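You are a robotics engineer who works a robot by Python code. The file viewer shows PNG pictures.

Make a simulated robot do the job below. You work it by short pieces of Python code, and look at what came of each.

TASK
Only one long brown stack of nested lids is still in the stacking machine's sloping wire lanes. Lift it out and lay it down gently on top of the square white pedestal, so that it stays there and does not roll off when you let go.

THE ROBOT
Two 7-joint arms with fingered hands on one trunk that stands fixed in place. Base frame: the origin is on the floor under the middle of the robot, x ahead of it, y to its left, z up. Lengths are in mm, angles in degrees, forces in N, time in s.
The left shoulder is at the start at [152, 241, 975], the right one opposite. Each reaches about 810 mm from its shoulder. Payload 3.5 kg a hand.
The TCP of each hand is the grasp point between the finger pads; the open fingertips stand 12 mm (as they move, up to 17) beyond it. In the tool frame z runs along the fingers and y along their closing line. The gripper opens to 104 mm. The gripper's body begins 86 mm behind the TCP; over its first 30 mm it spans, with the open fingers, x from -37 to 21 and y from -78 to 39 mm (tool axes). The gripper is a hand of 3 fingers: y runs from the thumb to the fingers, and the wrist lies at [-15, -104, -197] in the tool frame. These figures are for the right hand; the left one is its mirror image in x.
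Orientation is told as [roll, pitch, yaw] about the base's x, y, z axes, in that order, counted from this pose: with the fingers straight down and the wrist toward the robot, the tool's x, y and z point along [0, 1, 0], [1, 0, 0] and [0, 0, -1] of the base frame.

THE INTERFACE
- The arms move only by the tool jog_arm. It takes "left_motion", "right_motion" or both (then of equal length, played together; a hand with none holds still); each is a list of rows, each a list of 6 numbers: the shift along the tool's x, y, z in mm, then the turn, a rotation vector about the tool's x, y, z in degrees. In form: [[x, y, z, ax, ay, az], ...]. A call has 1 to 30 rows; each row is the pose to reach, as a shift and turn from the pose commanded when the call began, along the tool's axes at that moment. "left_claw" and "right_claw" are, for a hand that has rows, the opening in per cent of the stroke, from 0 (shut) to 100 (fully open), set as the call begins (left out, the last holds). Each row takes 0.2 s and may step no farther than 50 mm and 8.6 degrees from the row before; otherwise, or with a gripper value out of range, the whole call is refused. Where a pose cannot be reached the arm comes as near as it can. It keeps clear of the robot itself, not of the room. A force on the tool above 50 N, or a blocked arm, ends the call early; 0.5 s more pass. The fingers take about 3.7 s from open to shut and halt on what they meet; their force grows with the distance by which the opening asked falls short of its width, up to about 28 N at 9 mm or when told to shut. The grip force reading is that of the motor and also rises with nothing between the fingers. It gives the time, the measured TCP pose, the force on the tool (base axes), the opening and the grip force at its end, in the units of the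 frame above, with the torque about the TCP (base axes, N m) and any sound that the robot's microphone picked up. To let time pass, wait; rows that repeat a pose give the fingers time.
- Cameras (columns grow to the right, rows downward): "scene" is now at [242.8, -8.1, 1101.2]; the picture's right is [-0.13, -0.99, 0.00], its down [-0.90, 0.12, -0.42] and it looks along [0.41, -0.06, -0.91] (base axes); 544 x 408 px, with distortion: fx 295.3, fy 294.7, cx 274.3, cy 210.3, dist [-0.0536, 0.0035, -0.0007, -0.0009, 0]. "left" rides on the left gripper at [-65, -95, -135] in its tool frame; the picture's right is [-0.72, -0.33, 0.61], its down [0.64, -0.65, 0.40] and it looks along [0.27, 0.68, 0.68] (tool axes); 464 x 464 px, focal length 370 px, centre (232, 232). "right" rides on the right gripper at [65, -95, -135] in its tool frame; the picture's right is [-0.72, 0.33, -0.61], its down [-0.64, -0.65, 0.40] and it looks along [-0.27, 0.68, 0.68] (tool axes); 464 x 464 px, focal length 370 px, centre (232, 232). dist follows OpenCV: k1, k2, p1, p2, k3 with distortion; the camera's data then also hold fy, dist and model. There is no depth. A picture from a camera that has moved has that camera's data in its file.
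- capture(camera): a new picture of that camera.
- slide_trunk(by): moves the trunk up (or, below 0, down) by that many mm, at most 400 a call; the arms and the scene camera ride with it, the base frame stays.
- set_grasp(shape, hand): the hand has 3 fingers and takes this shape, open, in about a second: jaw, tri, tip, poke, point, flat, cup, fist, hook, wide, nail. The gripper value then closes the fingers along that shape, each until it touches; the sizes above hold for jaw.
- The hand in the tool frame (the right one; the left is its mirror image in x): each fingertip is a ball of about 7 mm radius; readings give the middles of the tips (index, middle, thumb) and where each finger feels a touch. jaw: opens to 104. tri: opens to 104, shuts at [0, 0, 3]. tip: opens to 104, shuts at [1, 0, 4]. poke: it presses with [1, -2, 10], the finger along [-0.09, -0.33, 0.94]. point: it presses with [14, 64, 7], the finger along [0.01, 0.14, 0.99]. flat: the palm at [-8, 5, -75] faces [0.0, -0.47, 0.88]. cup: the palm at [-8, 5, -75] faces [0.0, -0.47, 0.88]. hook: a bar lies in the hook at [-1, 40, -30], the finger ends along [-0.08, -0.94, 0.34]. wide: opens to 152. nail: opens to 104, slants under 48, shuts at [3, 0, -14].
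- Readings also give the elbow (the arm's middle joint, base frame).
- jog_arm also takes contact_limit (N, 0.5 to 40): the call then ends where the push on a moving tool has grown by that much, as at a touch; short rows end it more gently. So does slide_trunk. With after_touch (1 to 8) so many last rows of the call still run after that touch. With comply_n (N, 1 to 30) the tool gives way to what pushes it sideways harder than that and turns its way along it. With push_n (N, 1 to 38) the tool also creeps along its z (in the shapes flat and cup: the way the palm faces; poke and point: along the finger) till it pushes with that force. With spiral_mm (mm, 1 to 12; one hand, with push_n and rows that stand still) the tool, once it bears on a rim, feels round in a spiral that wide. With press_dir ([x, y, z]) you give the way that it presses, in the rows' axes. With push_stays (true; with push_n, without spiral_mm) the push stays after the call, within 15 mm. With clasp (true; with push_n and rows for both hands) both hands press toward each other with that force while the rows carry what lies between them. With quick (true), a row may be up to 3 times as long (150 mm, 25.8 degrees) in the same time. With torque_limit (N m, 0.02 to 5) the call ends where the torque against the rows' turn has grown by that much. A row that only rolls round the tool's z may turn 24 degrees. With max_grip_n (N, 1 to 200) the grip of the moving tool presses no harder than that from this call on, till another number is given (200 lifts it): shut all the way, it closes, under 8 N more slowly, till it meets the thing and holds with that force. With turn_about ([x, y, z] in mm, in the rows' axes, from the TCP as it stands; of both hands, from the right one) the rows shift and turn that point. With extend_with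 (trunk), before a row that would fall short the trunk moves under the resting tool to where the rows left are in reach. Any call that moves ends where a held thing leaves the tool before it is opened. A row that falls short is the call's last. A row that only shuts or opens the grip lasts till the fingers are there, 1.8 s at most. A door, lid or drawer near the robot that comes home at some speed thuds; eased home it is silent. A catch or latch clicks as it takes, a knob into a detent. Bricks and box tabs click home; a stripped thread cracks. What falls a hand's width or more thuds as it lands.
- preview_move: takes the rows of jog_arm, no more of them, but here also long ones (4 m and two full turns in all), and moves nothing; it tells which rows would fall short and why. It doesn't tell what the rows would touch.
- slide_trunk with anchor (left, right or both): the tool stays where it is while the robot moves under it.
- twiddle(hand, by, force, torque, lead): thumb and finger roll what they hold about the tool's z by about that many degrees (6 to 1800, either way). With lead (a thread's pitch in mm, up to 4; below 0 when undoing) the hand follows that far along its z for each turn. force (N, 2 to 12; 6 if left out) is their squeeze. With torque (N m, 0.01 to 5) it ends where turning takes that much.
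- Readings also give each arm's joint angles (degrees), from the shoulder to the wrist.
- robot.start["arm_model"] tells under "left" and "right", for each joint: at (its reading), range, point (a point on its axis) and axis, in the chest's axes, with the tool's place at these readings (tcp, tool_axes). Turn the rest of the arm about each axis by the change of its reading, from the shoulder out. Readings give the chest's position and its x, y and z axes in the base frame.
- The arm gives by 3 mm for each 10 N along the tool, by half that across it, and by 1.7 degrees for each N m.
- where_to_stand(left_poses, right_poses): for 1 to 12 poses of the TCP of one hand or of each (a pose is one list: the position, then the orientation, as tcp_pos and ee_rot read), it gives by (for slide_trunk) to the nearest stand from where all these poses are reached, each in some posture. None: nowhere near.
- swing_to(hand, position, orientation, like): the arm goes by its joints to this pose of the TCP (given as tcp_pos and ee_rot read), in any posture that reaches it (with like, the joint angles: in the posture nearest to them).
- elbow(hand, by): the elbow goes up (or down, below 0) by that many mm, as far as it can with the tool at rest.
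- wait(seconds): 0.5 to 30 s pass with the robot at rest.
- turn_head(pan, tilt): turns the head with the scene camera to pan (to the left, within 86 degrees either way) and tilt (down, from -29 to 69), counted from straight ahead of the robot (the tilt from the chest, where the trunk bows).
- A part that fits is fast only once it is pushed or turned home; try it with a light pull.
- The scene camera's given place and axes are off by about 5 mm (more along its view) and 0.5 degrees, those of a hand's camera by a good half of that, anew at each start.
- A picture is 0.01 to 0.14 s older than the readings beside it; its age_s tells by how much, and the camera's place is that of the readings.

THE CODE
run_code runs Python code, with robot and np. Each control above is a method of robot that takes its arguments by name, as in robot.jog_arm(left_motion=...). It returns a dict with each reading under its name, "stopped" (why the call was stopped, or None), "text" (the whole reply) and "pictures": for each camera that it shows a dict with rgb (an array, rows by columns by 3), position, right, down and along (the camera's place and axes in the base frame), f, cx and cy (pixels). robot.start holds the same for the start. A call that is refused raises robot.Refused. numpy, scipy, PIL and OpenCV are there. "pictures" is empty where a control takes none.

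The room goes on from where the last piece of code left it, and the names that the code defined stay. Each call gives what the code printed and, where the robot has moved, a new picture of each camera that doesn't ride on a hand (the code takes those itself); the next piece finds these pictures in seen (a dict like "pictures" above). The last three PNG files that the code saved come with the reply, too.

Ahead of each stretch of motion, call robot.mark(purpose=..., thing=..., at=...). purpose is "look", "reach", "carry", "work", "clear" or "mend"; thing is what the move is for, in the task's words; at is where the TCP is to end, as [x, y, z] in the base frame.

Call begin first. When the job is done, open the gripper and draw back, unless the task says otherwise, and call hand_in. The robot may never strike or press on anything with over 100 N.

Request:
begin()

```text
The code runs in /workdir/runs/start0.
clock: 0.0
left_tcp_pos: [534.5, 190.6, 914.2]
left_ee_rot: [-0.1, 0.0, 0.1]
left_ft_force: [0.2, 0.5, 0.2]
left_torque: [0.02, 0.0, 0.02]
left_width: 103.8
left_grasp_force: 0.0
left_shape: jaw
left_fingertips: [[-6.5, 58.8, 3.0], [11.9, 58.5, 3.7], [0.3, -58.5, 2.2]]
left_joint angles: [100.0, 42.0, -44.9, 126.7, 65.2, -115.2, 65.0]
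left_elbow: [389.3, 426.7, 944.3]
right_tcp_pos: [491.4, -163.4, 971.5]
right_ee_rot: [0.0, 0.0, 0.0]
right_ft_force: [0.0, 0.1, 0.0]
right_torque: [-0.03, 0.01, 0.03]
right_width: 103.9
right_grasp_force: 0.1
right_shape: jaw
right_fingertips: [[6.4, 58.6, 3.1], [-10.7, 58.7, 3.8], [-0.7, -59.7, 1.6]]
right_joint angles: [124.5, 42.9, -59.3, 126.9, -96.4, 111.2, -102.0]
right_elbow: [380.3, -429.2, 1037.6]
trunk travel left (down, up): [-76.0, 678.0]
chest position: [133.9, 0.7, 982.2]
chest axes: [[0.9288, 0.0004, -0.3706], [-0.0004, 1.0, 0.0], [0.3706, 0.0001, 0.9288]]
head pan, tilt: [-7.7, 65.4]
at 0 s; pictures: scene
```

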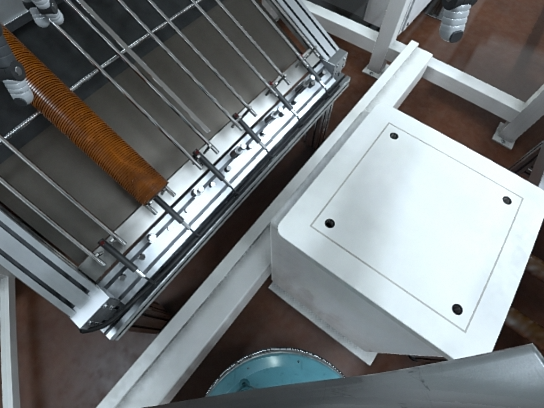

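```python
from PIL import Image
import cv2, json
print(robot.start.keys())
print({k:v for k,v in robot.start.items() if k not in ('pictures','text')})
def save(p,name,s=2):
    im=Image.fromarray(p['rgb']); im=im.resize((im.width*s,im.height*s),Image.LANCZOS); im.save(name)
P0={}
for c in ['scene','left','right']:
    r=robot.capture(camera=c)
    p=r['pictures'][c]; P0[c]=p
    print(c,{k:v for k,v in p.items() if k!='rgb'})
    save(p,c+'0.png')
```

```text
dict_keys(['stopped', 'text', 'clock', 'left_tcp_pos', 'left_ee_rot', 'left_ft_force', 'left_torque', 'left_width', 'left_grasp_force', 'left_shape', 'left_fingertips', 'left_joint angles', 'left_elbow', 'right_tcp_pos', 'right_ee_rot', 'right_ft_force', 'right_torque', 'right_width', 'right_grasp_force', 'right_shape', 'right_fingertips', 'right_joint angles', 'right_elbow', 'trunk travel left (down, up)', 'chest position', 'chest axes', 'head pan, tilt', 'pictures', 'arm_model'])
{'stopped': None, 'clock': 0.0, 'left_tcp_pos': [534.5, 190.6, 914.2], 'left_ee_rot': [-0.1, 0.0, 0.1], 'left_ft_force': [0.2, 0.5, 0.2], 'left_torque': [0.02, 0.0, 0.02], 'left_width': 103.8, 'left_grasp_force': 0.0, 'left_shape': 'jaw', 'left_fingertips': [[-6.5, 58.8, 3.0], [11.9, 58.5, 3.7], [0.3, -58.5, 2.2]], 'left_joint angles': [100.0, 42.0, -44.9, 126.7, 65.2, -115.2, 65.0], 'left_elbow': [389.3, 426.7, 944.3], 'right_tcp_pos': [491.4, -163.4, 971.5], 'right_ee_rot': [0.0, 0.0, 0.0], 'right_ft_force': [0.0, 0.1, 0.0], 'right_torque': [-0.03, 0.01, 0.03], 'right_width': 103.9, 'right_grasp_force': 0.1, 'right_shape': 'jaw', 'right_fingertips': [[6.4, 58.6, 3.1], [-10.7, 58.7, 3.8], [-0.7, -59.7, 1.6]], 'right_joint angles': [124.5, 42.9, -59.3, 126.9, -96.4, 111.2, -102.0], 'right_elbow': [380.3, -429.2, 1037.6], 'trunk travel left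 (down, up)': [-76.0, 678.0], 'chest position': [133.9, 0.7, 982.2], 'chest axes': [[0.9288, 0.0004, -0.3706], [-0.0004, 1.0, 0.0], [0.3706, 0.0001, 0.9288]], 'head pan, tilt': [-7.7, 65.4], 'arm_model': {'left': {'at': [100.05, 41.98, -44.89, 126.72, 65.2, -115.17, 65.04], 'range': [[-66.0, 170.0], [-23.0, 147.0], [-147.0, 147.0], [2.0, 144.0], [-164.0, 164.0], [-115.0, 115.0], [-172.0, 172.0]], 'point': [[20.0, 173.5, 0.0], [20.0, 240.5, 0.0], [86.2, 301.0, 11.7], [250.6, 427.2, 61.5], [258.7, 360.5, 126.7], [227.6, 205.2, 230.4], [274.6, 205.2, 201.8]], 'axis': [[0.0, -1.0, 0.0], [-0.1744, 0.0, 0.9847], [-0.7319, -0.6689, -0.1297], [0.5898, -0.5267, -0.6122], [0.1641, 0.8204, -0.5477], [-0.4704, -0.423, -0.7745], [-0.8545, -0.0007, 0.5194]], 'slides': [False, False, False, False, False, False, False], 'tcp': [397.6, 190.2, 85.8], 'tool_axes': [[-0.0012, 1.0, -0.0006], [0.9291, 0.0013, 0.3699], [0.3699, -0.0001, -0.9291]]}, 'right': {'at': [124.52, 42.91, -59.26, 126.87, -96.44, 111.17, -101.99], 'range': [[-66.0, 170.0], [-23.0, 147.0], [-147.0, 147.0], [2.0, 144.0], [-164.0, 164.0], [-115.0, 115.0], [-172.0, 172.0]], 'point': [[20.0, -173.5, 0.0], [20.0, -240.5, 0.0], [74.6, -302.1, 37.6], [207.5, -427.8, 146.8], [206.2, -351.3, 200.8], [166.8, -178.6, 267.6], [213.8, -178.6, 239.1]], 'axis': [[0.0, -1.0, 0.0], [0.5667, 0.0, -0.824], [0.6035, -0.6809, 0.415], [-0.7738, -0.3743, 0.511], [-0.208, 0.9121, 0.3532], [-0.5077, 0.208, -0.836], [0.8547, 0.0, -0.5191]], 'slides': [False, False, False, False, False, False, False], 'tcp': [336.9, -163.5, 123.1], 'tool_axes': [[0.0001, 1.0, 0.0003], [0.9289, -0.0002, 0.3702], [0.3702, 0.0002, -0.9289]]}}}
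scene {'position': array([ 242.8,   -8.1, 1101.2]), 'right': array([-0.1337, -0.991 ,  0.    ]), 'down': array([-0.9009,  0.1215, -0.4166]), 'along': array([ 0.4129, -0.0557, -0.9091]), 'f': 295.3, 'cx': 274.3, 'cy': 210.3, 'fy': 294.7, 'dist': array([-0.0536,  0.0035, -0.0007, -0.0009,  0.    ]), 'model': 'radial', 'age_s': 0.098}
left {'position': array([ 438.8,  126. , 1048.9]), 'right': array([-0.3255, -0.7193, -0.6137]), 'down': array([-0.6542,  0.6399, -0.403 ]), 'along': array([ 0.6826,  0.2703, -0.679 ]), 'f': 369.9, 'cx': 232.0, 'cy': 232.0, 'age_s': 0.115}
right {'position': array([ 397.8,  -97.6, 1104.6]), 'right': array([ 0.3267, -0.7189,  0.6136]), 'down': array([-0.6521, -0.6414, -0.4044]), 'along': array([ 0.6842, -0.268 , -0.6782]), 'f': 369.9, 'cx': 232.0, 'cy': 232.0, 'age_s': 0.124}
at 0 s; pictures: scene0.png, left0.png, right0.png
```

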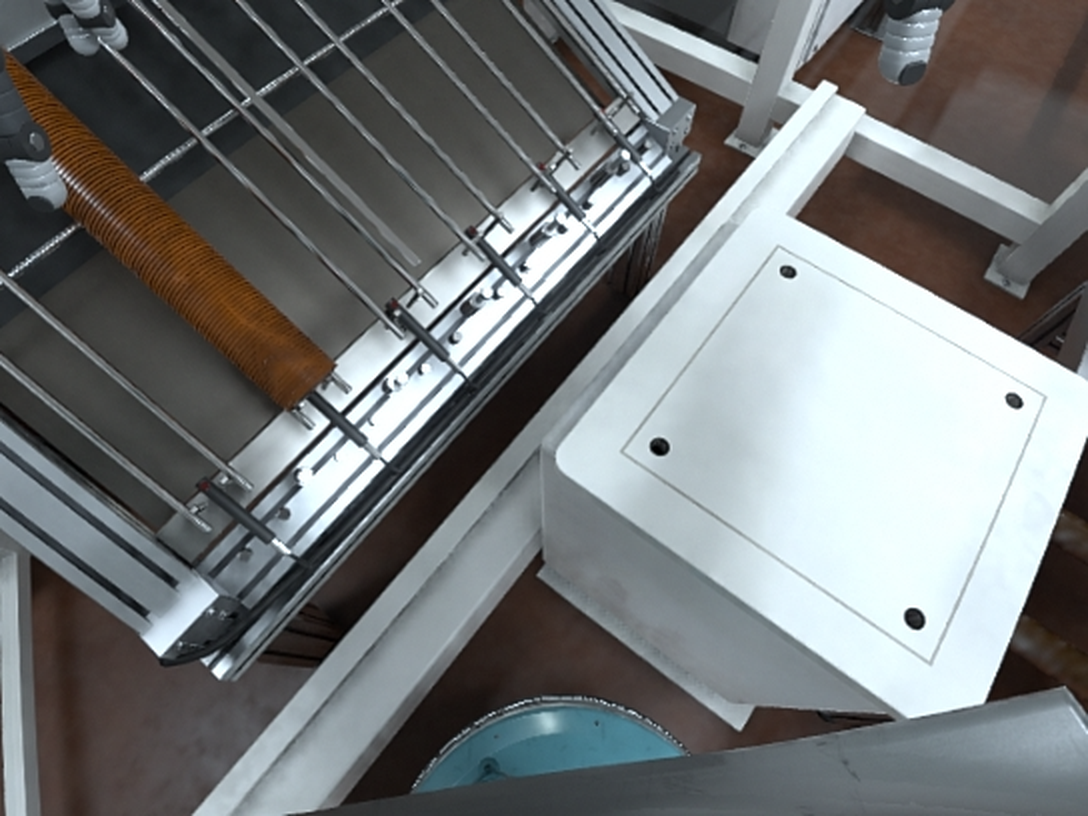

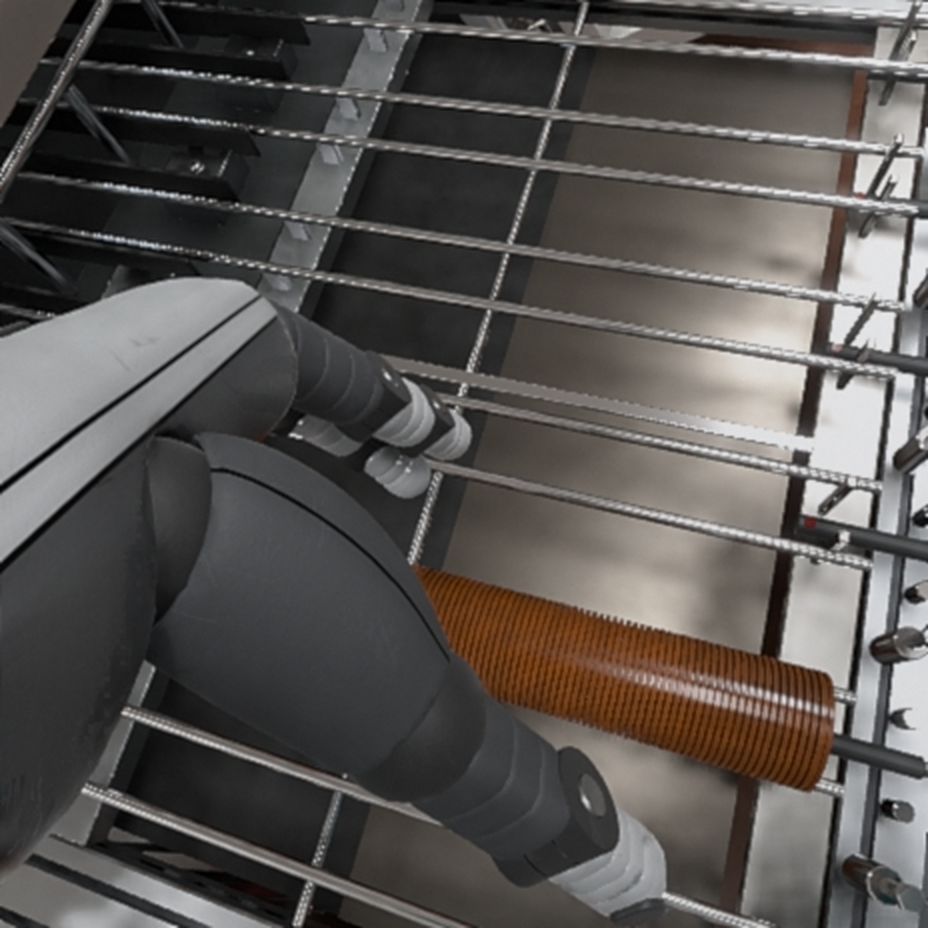

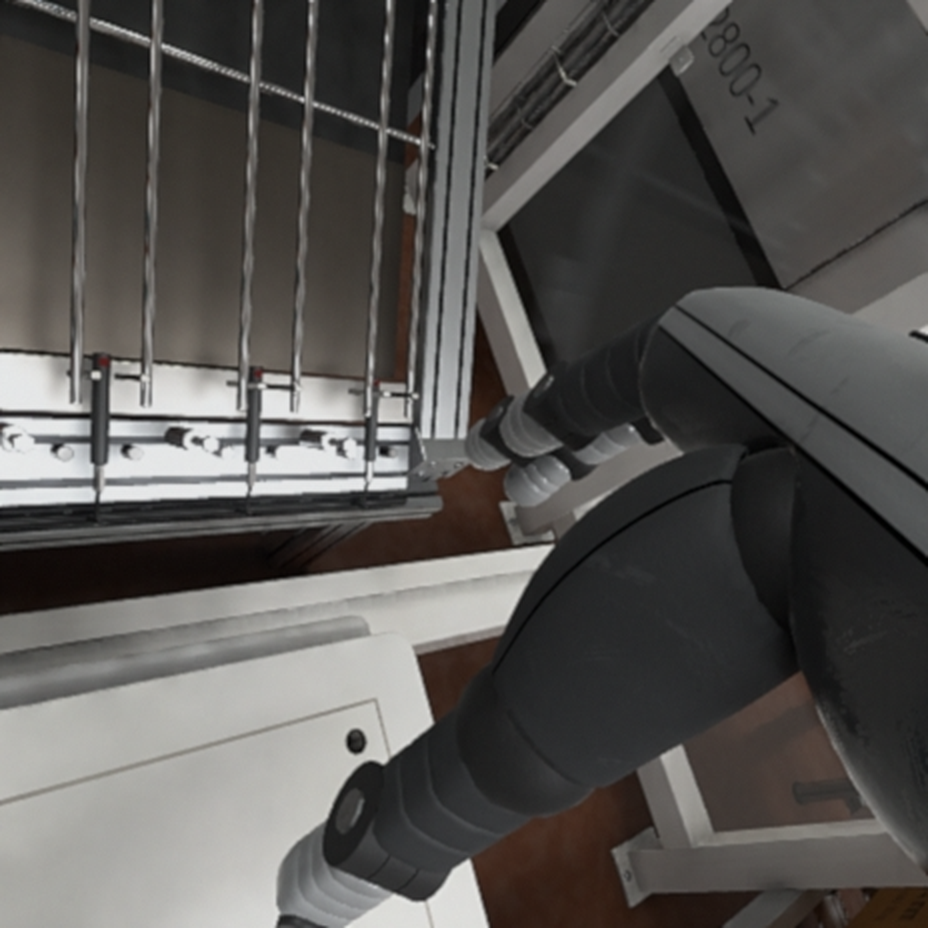

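```python
def ray(p,u,v,s=2):
    u=(u+0.5)/s-0.5; v=(v+0.5)/s-0.5
    if 'dist' in p:
        K=np.array([[p['f'],0,p['cx']],[0,p['fy'],p['cy']],[0,0,1]])
        x,y=cv2.undistortPoints(np.array([[[u,v]]],float),K,np.array(p['dist']))[0,0]
    else:
        x=(u-p['cx'])/p['f']; y=(v-p['cy'])/p['f']
    d=p['right']*x+p['down']*y+p['along']
    return np.array(p['position'],float),d/np.linalg.norm(d)
def tri(*rays):
    A=np.zeros((3,3));b=np.zeros(3)
    for o,d in rays:
        M=np.eye(3)-np.outer(d,d);A+=M;b+=M@o
    X=np.linalg.solve(A,b)
    return X.round(1),[round(float(np.linalg.norm(np.cross(X-o,d))),1) for o,d in rays]
def proj(p,X,s=2):
    X=np.atleast_2d(X)-p['position']
    x=X@p['right'];y=X@p['down'];z=X@p['along']
    x=x/z;y=y/z
    if 'dist' in p:
        k1,k2,p1,p2,k3=p['dist'];r2=x*x+y*y;g=1+k1*r2+k2*r2*r2+k3*r2**3
        x,y=x*g+2*p1*x*y+p2*(r2+2*x*x),y*g+p1*(r2+2*y*y)+2*p2*x*y
    u=x*p['f']+p['cx'];v=y*p.get('fy',p['f'])+p['cy']
    return np.stack([(u+0.5)*s-0.5,(v+0.5)*s-0.5],-1)
def onz(r,z):
    o,d=r; return (o+d*(z-o[2])/d[2]).round(1)
S,L,R=P0['scene'],P0['left'],P0['right']
print('bolt',tri(ray(S,788,271),ray(R,356,741)))
print('sq',tri(ray(S,779,246),ray(R,377,699)))
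print('s3',tri(ray(S,393,304),ray(L,808,522)))
print('s4',tri(ray(S,470,232),ray(L,836,349),ray(R,103,361)))
print('s5',tri(ray(S,541,168),ray(L,860,198),ray(R,257,373)))
print('rod2a end',tri(ray(S,311,427),ray(L,840,792)))
print('rod2b end',tri(ray(S,349,389),ray(L,855,698)))
print('rod3a end',tri(ray(S,402,335),ray(L,871,564)))
print('rod3b end',tri(ray(S,436,304),ray(L,882,486)))
```

```text
bolt (array([ 615.9, -320.5,  594.2]), [0.5, 0.5])
sq (array([ 655.3, -324.1,  589. ]), [0.1, 0.1])
s3 (array([697.3, 121.1, 507.9]), [3.7, 3.7])
s4 (array([799.5,  17. , 506.2]), [4.9, 4.3, 2.5])
s5 (array([900.2, -87.4, 509.3]), [3.0, 3.8, 1.4])
rod2a end (array([542.6, 215.9, 506.8]), [3.1, 3.1])
rod2b end (array([581.1, 172.1, 513.9]), [2.8, 2.8])
rod3a end (array([642.2, 109.2, 519.4]), [3.2, 3.2])
rod3b end (array([682.8,  68.1, 516.6]), [2.9, 2.9])
at 0 s; pictures: none, as the robot has not moved
```

```python
robot.mark(purpose="look",thing="brown stack of lids",at=[534.5,190.6,914.2])
r=robot.turn_head(pan=25,tilt=48)
print(r['text'])
p=robot.capture(camera='scene')['pictures']['scene']; S1=p
print({k:v for k,v in p.items() if k!='rgb'}); save(p,'s1.png')
```

```text
clock: 1.4
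left_tcp_pos: [534.6, 190.4, 914.2]
left_ee_rot: [-0.1, 0.0, 0.1]
left_ft_force: [-0.2, 0.3, 0.3]
left_torque: [0.0, 0.0, -0.01]
left_width: 103.8
left_grasp_force: 0.0
left_shape: jaw
left_fingertips: [[-6.5, 58.8, 3.0], [11.9, 58.5, 3.7], [0.3, -58.5, 2.2]]
left_joint angles: [100.0, 42.0, -44.9, 126.7, 65.2, -115.2, 65.1]
left_elbow: [389.3, 426.7, 944.3]
right_tcp_pos: [491.4, -163.4, 971.4]
right_ee_rot: [0.0, 0.0, 0.0]
right_ft_force: [0.0, -0.5, -1.0]
right_torque: [0.02, 0.0, -0.01]
right_width: 103.9
right_grasp_force: 0.1
right_shape: jaw
right_fingertips: [[6.4, 58.6, 3.1], [-10.7, 58.7, 3.8], [-0.7, -59.7, 1.6]]
right_joint angles: [124.5, 42.9, -59.3, 126.8, -96.5, 111.2, -102.0]
right_elbow: [380.3, -429.2, 1037.6]
trunk travel left (down, up): [-76.0, 678.0]
chest position: [133.9, 0.6, 982.2]
chest axes: [[0.9288, 0.0, -0.3707], [0.0, 1.0, 0.0], [0.3707, 0.0, 0.9288]]
head pan, tilt: [24.9, 48.1]
{'position': array([ 255.2,   34.2, 1122.9]), 'right': array([ 0.421 , -0.9071,  0.    ]), 'down': array([-0.675 , -0.3132, -0.6681]), 'along': array([ 0.606 ,  0.2812, -0.7441]), 'f': 295.3, 'cx': 274.3, 'cy': 210.3, 'fy': 294.7, 'dist': array([-0.0536,  0.0035, -0.0007, -0.0009,  0.    ]), 'model': 'radial', 'age_s': 0.107}
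at 1 s; pictures: scene, s1.png
```

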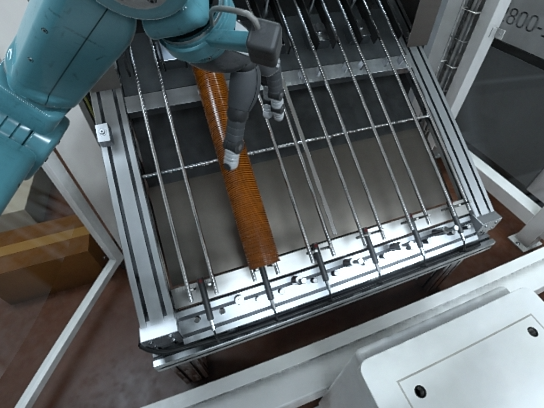

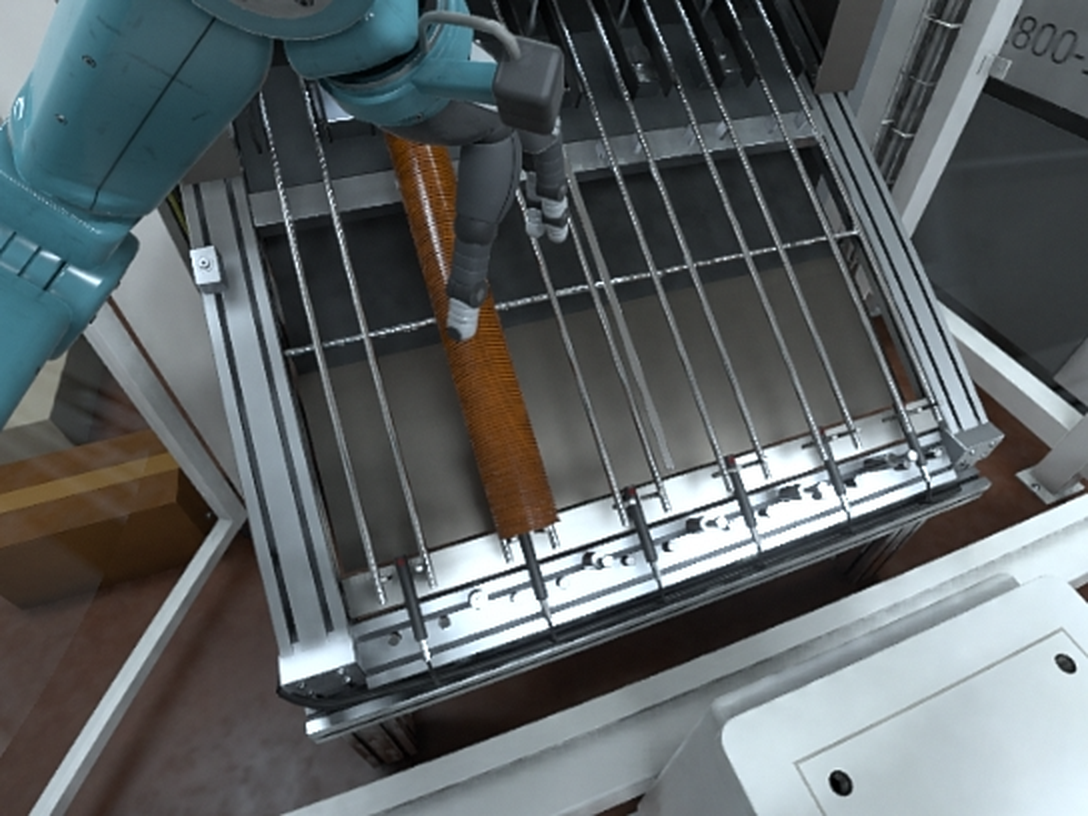

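```python
from PIL import ImageDraw
def crop(p,box,name,s=6,grid=20,pts=None):
    # box in native px
    im=Image.fromarray(p['rgb']).crop(box); im=im.resize((im.width*s,im.height*s),Image.BICUBIC)
    d=ImageDraw.Draw(im)
    for x in range((box[0]//grid+1)*grid,box[2],grid):
        X=(x-box[0]+0.5)*s; d.line([X,0,X,8],fill='yellow'); d.text((X+2,8),str(x),fill='yellow')
    for y in range((box[1]//grid+1)*grid,box[3],grid):
        Y=(y-box[1]+0.5)*s; d.line([0,Y,8,Y],fill='yellow'); d.text((10,Y-4),str(y),fill='yellow')
    if pts is not None:
        for u,v in proj(p,pts,1):
            X=(u-box[0]+0.5)*s;Y=(v-box[1]+0.5)*s; d.ellipse([X-1.5,Y-1.5,X+1.5,Y+1.5],fill='lime')
    im.save(name)
crop(S1,(140,20,320,200),'a.png')
crop(S1,(170,190,370,340),'b.png')
crop(L,(300,200,464,420),'c.png',s=5)
```

```text
at 1 s; pictures: a.png, b.png, c.png
```

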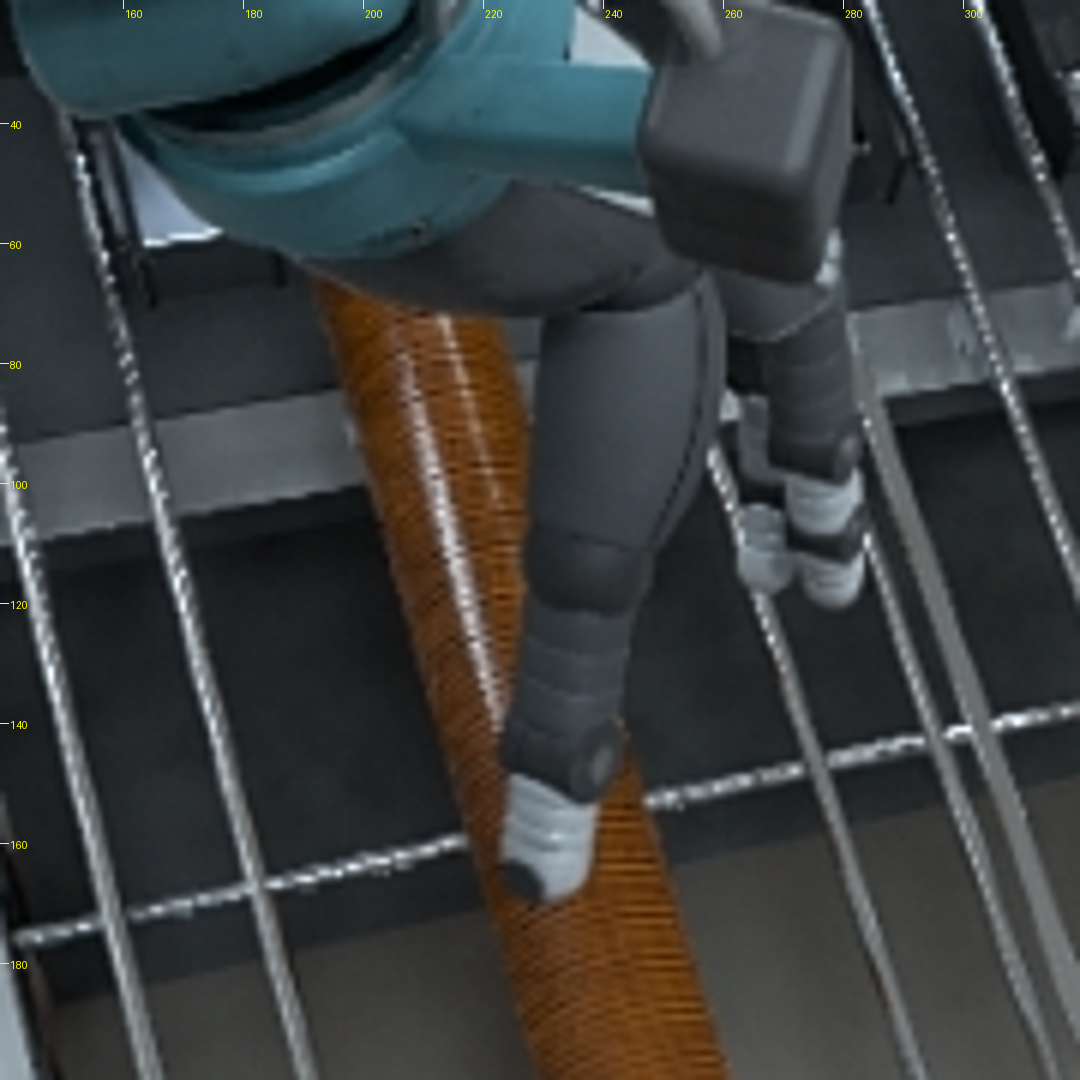

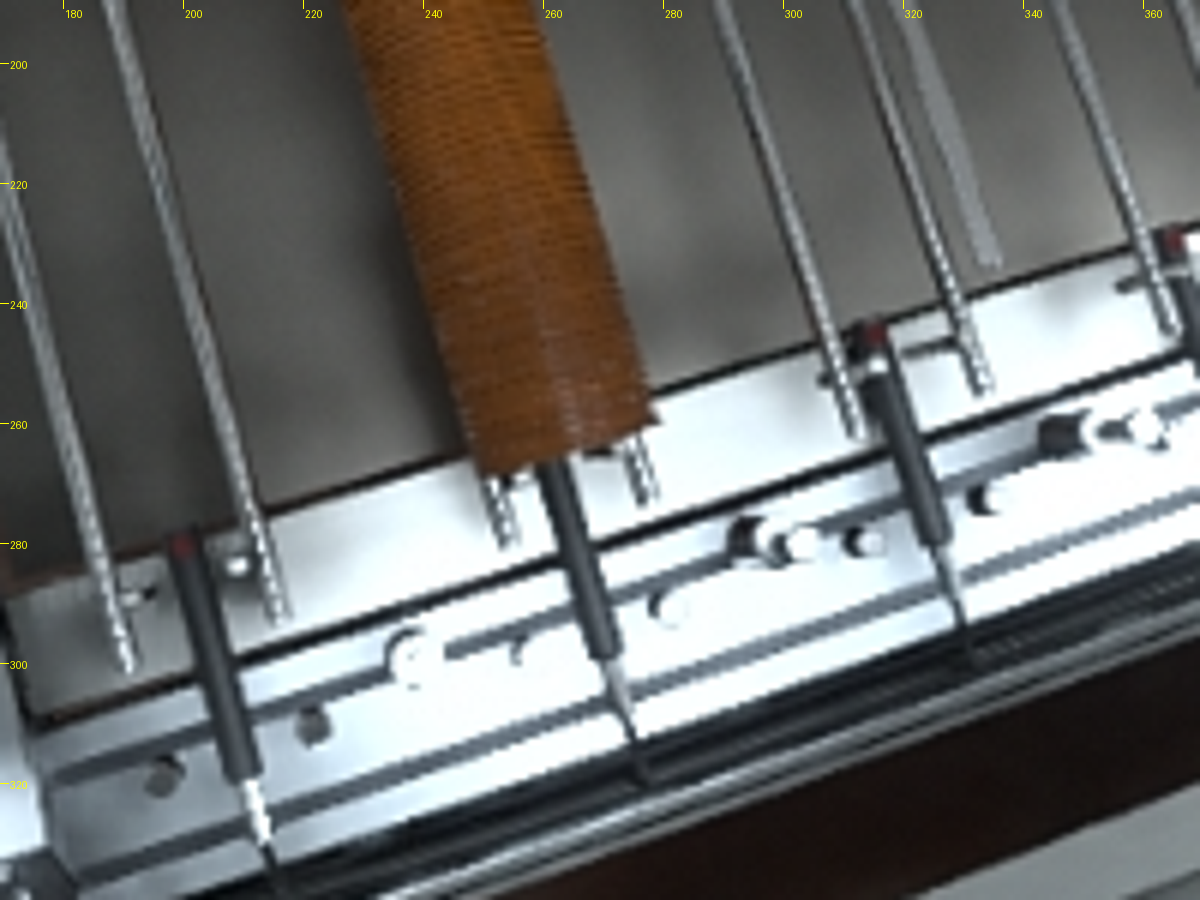

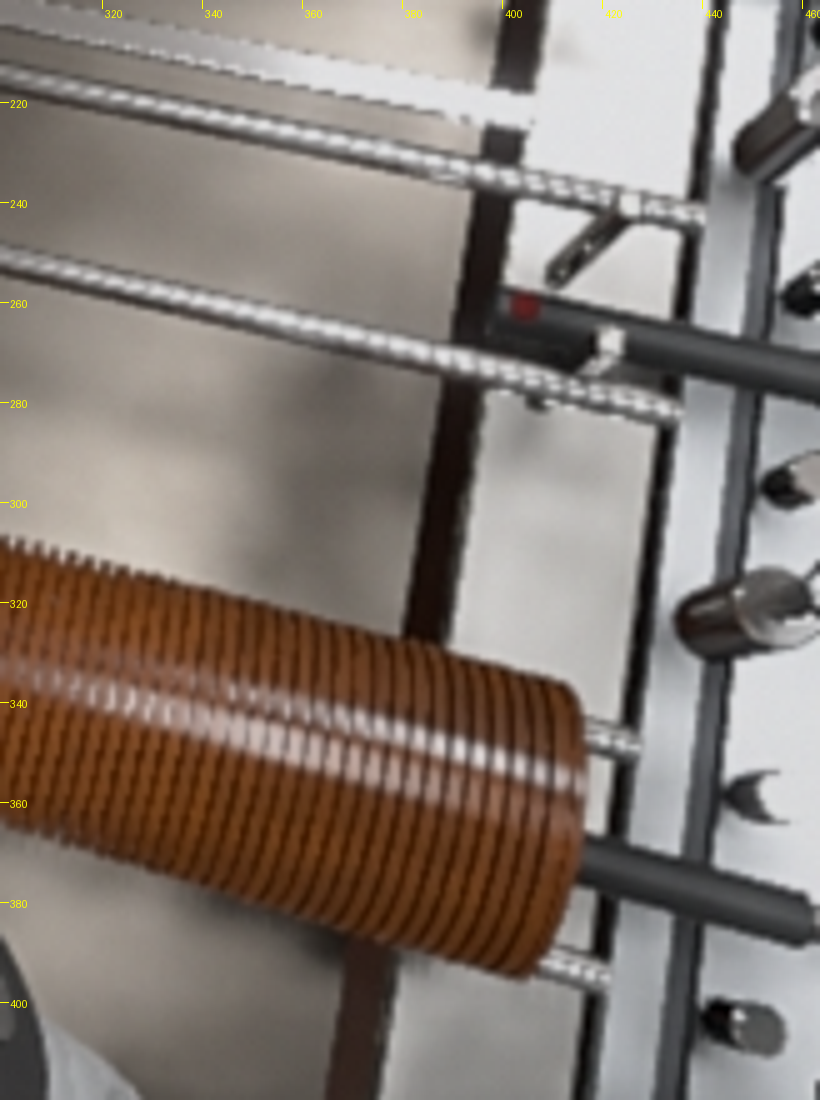

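```python
def plane(p,a,b,s=2):
    o,d1=ray(p,*a,s);o,d2=ray(p,*b,s);n=np.cross(d1,d2);return o,n/np.linalg.norm(n)
def vdir(pl):
    N=np.array([n for o,n in pl]);u,sv,vt=np.linalg.svd(N);d=vt[-1];d=d*np.sign(d[0]);return d.round(4),np.degrees(np.arctan2(d[1],d[0])).round(1),np.degrees(np.arcsin(d[2])).round(1),sv.round(3)
pl=[plane(S1,(263,100),(383,600)),plane(S1,(306,90),(432,585)),plane(S1,(556,5),(729,490)),plane(S1,(594,5),(768,477)),plane(S1,(646,5),(820,455)),plane(S1,(680,5),(859,445)),plane(S1,(730,5),(905,420))]
print(vdir(pl))
pl=[plane(R,(84,3),(76,400)),plane(R,(157,3),(147,400)),plane(R,(258,3),(243,405)),plane(R,(314,3),(295,405)),plane(R,(390,3),(369,410))]
print(vdir(pl))
pl=[plane(L,(440,466),(868,563)),plane(L,(450,400),(880,486)),plane(L,(20,225),(890,374)),plane(L,(30,177),(900,308)),plane(L,(90,106),(850,201)),plane(L,(50,63),(915,153)),plane(L,(125,711),(770,926))]
print(vdir(pl))
def mask(p):
    a=p['rgb'].astype(float);return (a[...,0]-a[...,2])/(a.sum(-1)+20)
for n,p in [('a',S),('b',S1),('c',L)]:
    m=mask(p);Image.fromarray(np.clip(m*500,0,255).astype('uint8')).resize((m.shape[1]*2,m.shape[0]*2)).save(n+'.png')
```

```text
(array([0.6118, 0.602 , 0.5131]), np.float64(44.5), np.float64(30.9), array([2.514, 0.825, 0.005]))
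(array([0.6107, 0.6147, 0.4993]), np.float64(45.2), np.float64(30.0), array([2.218, 0.28 , 0.004]))
(array([0.5997, 0.6101, 0.5178]), np.float64(45.5), np.float64(31.2), array([2.544, 0.726, 0.006]))
at 1 s; pictures: a.png, b.png, c.png
```

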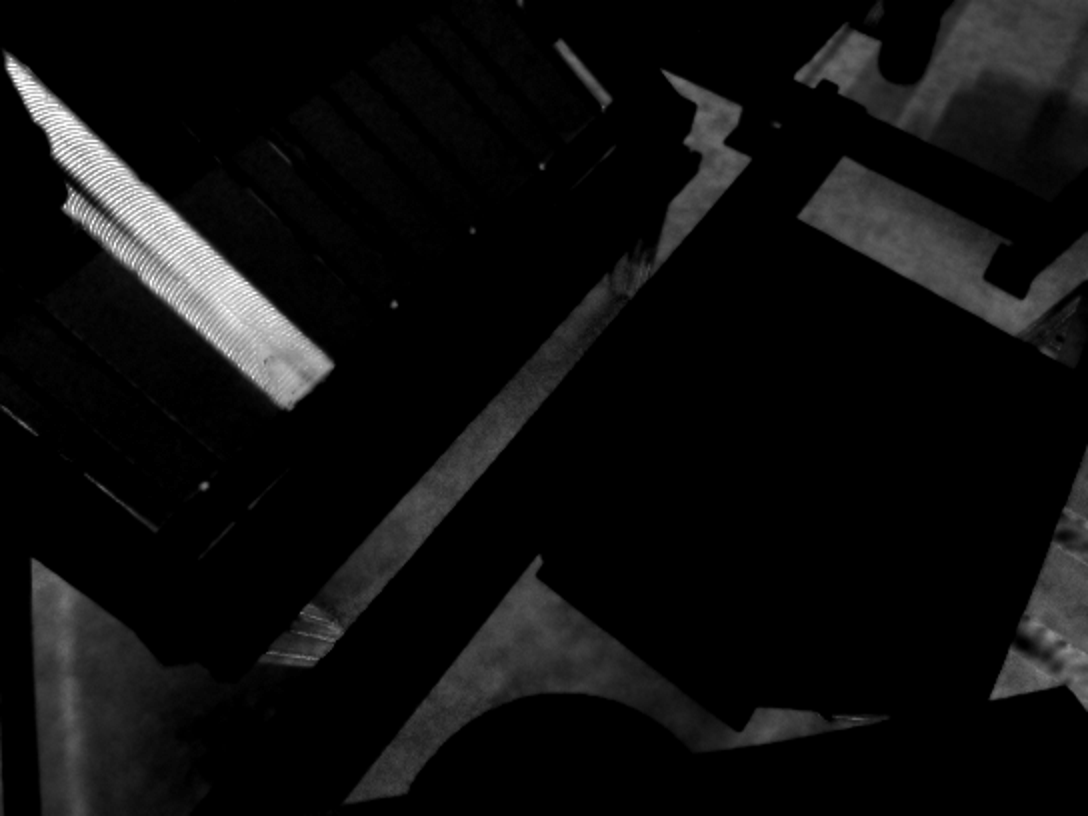

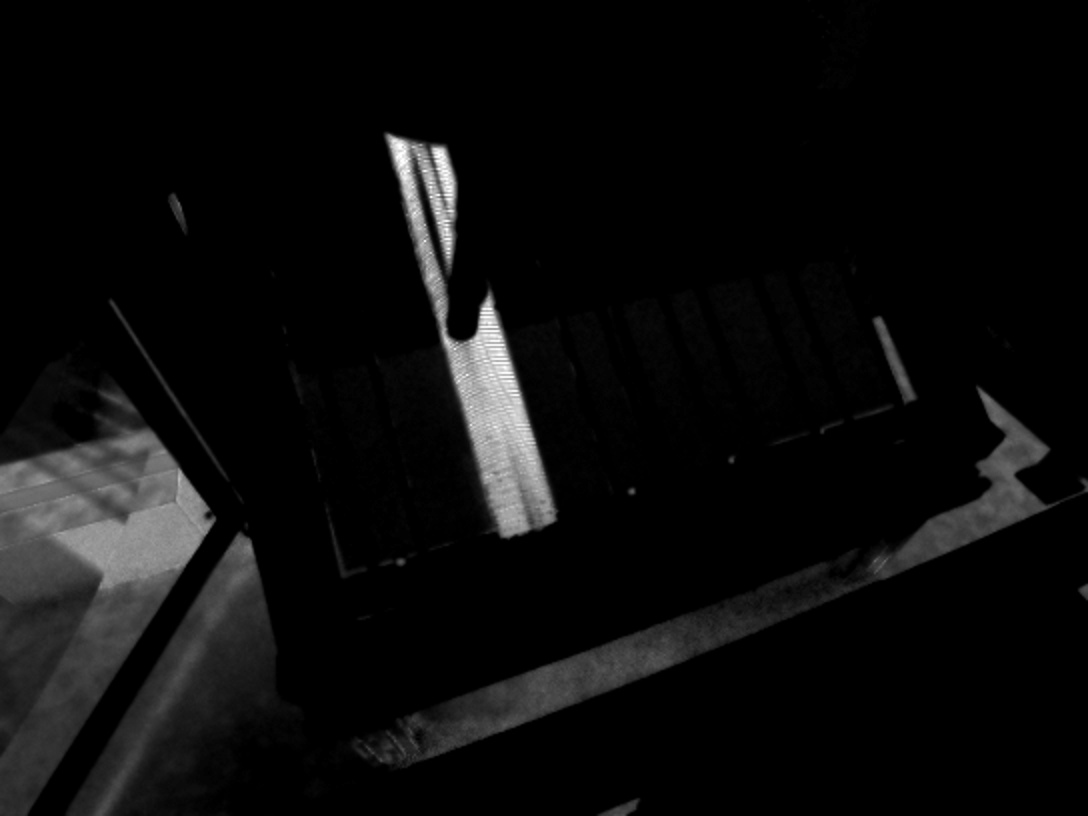

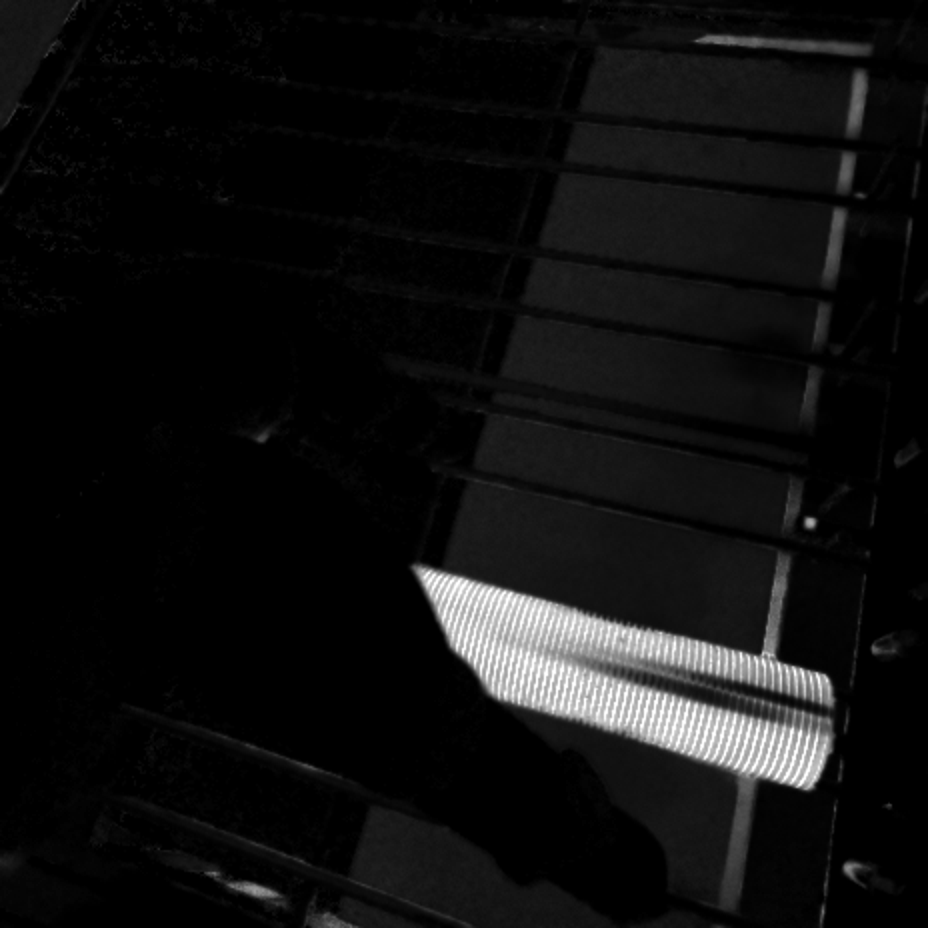

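```python
def cen(p,u,v,w=4):
    m=mask(p);u=int(round(u/2));v=int(round(v/2));s=m[v-w:v+w+1,u-w:u+w+1];s=np.clip(s-0.5*s.max(),0,None)
    yy,xx=np.mgrid[v-w:v+w+1,u-w:u+w+1];return ((xx*s).sum()/s.sum()*2+.5,(yy*s).sum()/s.sum()*2+.5)
obs={
's3':[(S,cen(S,394,304)),(S1,cen(S1,632,491)),(L,cen(L,810,523))],
's4':[(S,cen(S,472,231)),(S1,cen(S1,731,460)),(L,(836,349)),(R,cen(R,103,361))],
's5':[(S,cen(S,542,166)),(L,(861,196)),(R,cen(R,257,373))],
'r2a':[(S,(311,427)),(S1,(508.5,560)),(L,(842,791))],
'r2b':[(S,(349,389)),(S1,(555.5,546)),(L,(855,698))],
'r3a':[(S,(402,335)),(S1,(625,524)),(L,(871,564))],
'r3b':[(S,(436,304)),(S1,(668,510)),(L,(881,486))],
'r4a':[(S1,(729,491)),(L,(894,375)),(R,(76,403))],
'r4b':[(S,(511,230)),(S1,(768,477)),(L,(902,308)),(R,(147,406))],
'bolt':[(S,(788,271)),(S1,(1066,663)),(R,(356,741))],
'sq':[(S,(779,246)),(S1,(1063,628)),(R,(377,699))],
'bolt2':[(S,(659,446)),(S1,(840,783))],
}
for k,o in obs.items(): print(k,tri(*[ray(p,*uv) for p,uv in o]))
from scipy.optimize import least_squares
from scipy.spatial.transform import Rotation as Rot
def corr(p,c):
    M=np.stack([p['right'],p['down'],p['along']],1);M2=M@Rot.from_rotvec(np.radians(c[:3])).as_matrix()
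    q=dict(p);q['right'],q['down'],q['along']=M2.T;q['position']=p['position']+M@c[3:];return q
def cid(p): return 0 if 'dist' in p else (2 if p is R else 1)
keys=list(obs)
def res(x):
    c=x[:18].reshape(3,6);X=x[18:].reshape(-1,3);r=[]
    for i,k in enumerate(keys):
        for p,uv in obs[k]: r+=list((proj(corr(p,c[cid(p)]),X[i])[0]-uv)/1.2)
    r+=list(c[0]/[.4,.4,.4,3,3,5]);r+=list(c[1]/[.25,.25,.25,2,2,3]);r+=list(c[2]/[.25,.25,.25,2,2,3])
    return np.array(r)
x0=np.r_[np.zeros(18),np.concatenate([tri(*[ray(p,*uv) for p,uv in obs[k]])[0] for k in keys])]
sol=least_squares(res,x0);C=sol.x[:18].reshape(3,6);print(C.round(2),sol.cost)
cov=np.sqrt(np.diag(np.linalg.inv(sol.jac.T@sol.jac)))[18:].reshape(-1,3)
XX=dict(zip(keys,sol.x[18:].reshape(-1,3)))
for k,s in zip(keys,cov): print(k,XX[k].round(1),s.round(1))
Sc,S1c,Lc,Rc=corr(S,C[0]),corr(S1,C[0]),corr(L,C[1]),corr(R,C[2])
az,el=np.radians(45),np.radians(30.5)
a=np.array([np.cos(az)*np.cos(el),np.sin(az)*np.cos(el),np.sin(el)]);l=np.array([-np.sin(az),np.cos(az),0]);n=np.cross(a,l)
for k in keys: print(k,(np.array([a,l,n])@XX[k]).round(1))
for zz in [XX['bolt'][2]]:
  for nm,uv in dict(b1=(788,271),b2=(659,446),b3=(914,619),b4=(1014,401),q1=(779,246),q2=(621,453),q3=(930,665),q4=(1045,398),c1=(765,203),c2=(548,462),e=(905,718),e2=(990,700),e3=(1087,440),e4=(1087,378)).items(): print(nm,onz(ray(Sc,*uv),zz))
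```

```text
s3 (array([697.1, 120.9, 504.8]), [2.2, 2.8, 4.7])
s4 (array([801.3,  16.2, 503.9]), [2.2, 2.3, 4.0, 2.1])
s5 (array([898.1, -87.8, 513.4]), [2.6, 3.3, 1.8])
r2a (array([541.6, 216.1, 507.2]), [2.3, 2.6, 4.9])
r2b (array([581.2, 173.8, 510.2]), [1.6, 3.4, 4.5])
r3a (array([642.8, 110.3, 514.1]), [2.2, 4.0, 5.0])
r3b (array([684.3,  69.1, 511.8]), [1.6, 3.2, 4.4])
r4a (array([752.8,   4.7, 500.9]), [4.4, 4.7, 1.0])
r4b (array([790.6, -35.1, 507.6]), [3.2, 3.2, 4.2, 3.0])
bolt (array([ 615.5, -320.9,  594. ]), [1.1, 1.2, 0.3])
sq (array([ 654.3, -323.8,  590.2]), [0.5, 0.8, 0.4])
bolt2 (array([ 421.8, -128.6,  625.8]), [0.5, 0.5])
[[ 0.06  0.17 -0.07  1.15  0.37  2.29]
 [-0.2  -0.07  0.15 -0.36  1.49  0.73]
 [ 0.01  0.12  0.12  0.99 -0.07 -2.16]] 5.842196586101477
s3 [702.7 121.  495.4] [6.  2.2 8.8]
s4 [807.5  15.7 495.9] [7.1 2.3 8.5]
s5 [908.4 -89.7 501.7] [8.9 3.2 8.9]
r2a [543.1 216.1 503.1] [3.8 2.8 7.8]
r2b [583.4 173.9 504.6] [4.2 2.4 7.9]
r3a [647.3 110.1 505.9] [5.  2.  8.1]
r3b [689.5  68.6 502.8] [5.6 2.  8.4]
r4a [756.5   4.6 496.3] [6.3 2.3 8.3]
r4b [797.2 -36.6 498.9] [6.9 2.5 8.3]
bolt [ 615.9 -322.3  594.9] [ 5.9  6.5 10.4]
sq [ 654.9 -325.3  591. ] [ 6.8  6.8 10.7]
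bolt2 [ 431.  -137.1  603.2] [ 6.7  5.9 18.4]
s3 [ 753.3 -411.3  131.2]
s4 [ 753.3 -559.9  131.8]
s5 [ 753.4 -705.8  138.5]
r2a [ 717.9 -231.3  161. ]
r2b [ 717.5 -289.6  163. ]
r3a [ 718.2 -379.9  164.1]
r3b [ 717.1 -439.1  161.1]
r4a [ 715.6 -531.6  154.5]
r4b [ 716.6 -589.6  156.9]
bolt [ 480.8 -663.4  407.2]
sq [ 500.7 -693.1  390.9]
bolt2 [ 485.2 -401.7  414.2]
b1 [ 615.6 -321.9  594.9]
b2 [ 434.  -139.2  594.9]
b3 [ 251.2 -320.1  594.9]
b4 [ 433.  -502.6  594.9]
q1 [ 650.5 -322.7  594.9]
q2 [ 431.9 -103.   594.9]
q3 [ 214.3 -320.2  594.9]
q4 [ 431.8 -537.5  594.9]
c1 [ 714.5 -326.1  594.9]
c2 [432.  -35.4 594.9]
e [ 180.  -285.3  594.9]
e2 [ 180.6 -360.2  594.9]
e3 [ 382.7 -559.2  594.9]
e4 [ 447.4 -595.9  594.9]
at 1 s; pictures: none, as the robot has not moved
```

```python
def edges(p,segs,thr=0.2):
    m=cv2.GaussianBlur(mask(p),(0,0),0.6);out=[]
    a_=p['rgb'].astype(float); m=cv2.GaussianBlur(a_[...,0]-a_[...,2],(0,0),0.7)
    from scipy.ndimage import map_coordinates
    for (A,B,sg) in segs:
        A=np.array(A)/2.;B=np.array(B)/2.;t=(B-A)/np.linalg.norm(B-A);nn=sg*np.array([-t[1],t[0]])
        for f in np.linspace(0,1,12):
            c=A+(B-A)*f;ss=np.arange(-5,5,.1)
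            v=np.mean([map_coordinates(m,(c+t*k+np.outer(ss,nn))[:,::-1].T,order=1) for k in range(-2,3)],0)
            g=np.abs(np.gradient(v));g=np.clip(g-0.5*g.max(),0,None);out.append(c+nn*(ss*g).sum()/g.sum())
    return np.array(out)
E=[(Sc,edges(S,[((20,62),(325,356),1),((72,216),(275,402),1)])),
   (S1c,edges(S1,[((388,145),(497,520),1),((494,300),(553,505),1),((448,152),(455,176),1)])),
   (Lc,edges(L,[((430,568),(750,652),1),((510,703),(725,766),1)]))]
def cres(x,E=E):
    az,el=np.radians(x[:2]);d=np.array([np.cos(az)*np.cos(el),np.sin(az)*np.cos(el),np.sin(el)])
    c=a*740+l*x[2]+n*x[3];r=[]
    for p,e in E:
        for uv in e:
            o,dd=ray(p,*uv,1);m=np.cross(dd,d);m/=np.linalg.norm(m);r.append(abs((c-o)@m)-x[4])
    r+=[(x[0]-45)*5,(x[1]-30.5)*5,(x[3]-(160+np.sqrt((x[4]+4)**2-29.3**2)))*1.0]
    return r
cs=least_squares(cres,[45,30.5,-260,190,38]);print(cs.x.round(1),np.std(cs.fun))
az,el=np.radians(cs.x[:2]);D=np.array([np.cos(az)*np.cos(el),np.sin(az)*np.cos(el),np.sin(el)]);C0=a*740+l*cs.x[2]+n*cs.x[3];print(C0,D)
def sax(p,u,v):
    o,d=ray(p,u,v);t=np.linalg.lstsq(np.stack([D,-d],1),o-C0,rcond=None)[0];return round(t[0],1),(C0+D*t[0]).round(1)
print('low',sax(S1c,501,538),sax(S1c,557,520),sax(Sc,335,366),sax(Sc,287,410),sax(Lc,826,672),sax(Lc,810,790))
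print('vis top',sax(S1c,386,133))
print('crossbar', tri(ray(S1c,553,296),ray(Lc,441,467),ray(Sc,201,137)), tri(ray(S1c,655,273),ray(Lc,491,305),ray(Rc,82,24)))
crop(S,(260,80,544,370),'a.png',s=4)
crop(R,(120,290,260,464),'b.png',s=6)
crop(S1,(340,270,544,408),'c.png',s=6)
```

```text
[  44.6   30.6 -260.3  187.2   35.2] 0.9977244459545662
[567.73587078 199.61167035 536.87154314] [0.6124966  0.60436022 0.50950627]
low (np.float64(5.6), array([571.2, 203. , 539.7])) (np.float64(6.6), array([571.8, 203.6, 540.3])) (np.float64(4.5), array([570.5, 202.3, 539.2])) (np.float64(6.2), array([571.5, 203.4, 540. ])) (np.float64(4.7), array([570.6, 202.5, 539.3])) (np.float64(2.7), array([569.4, 201.2, 538.2]))
vis top (np.float64(542.7), array([900.2, 527.6, 813.4]))
crossbar (array([884.2, 318.8, 620.3]), [2.3, 1.6, 0.7]) (array([944.8, 193.3, 657.8]), [2.8, 5.2, 4.9])
at 1 s; pictures: a.png, b.png, c.png
```

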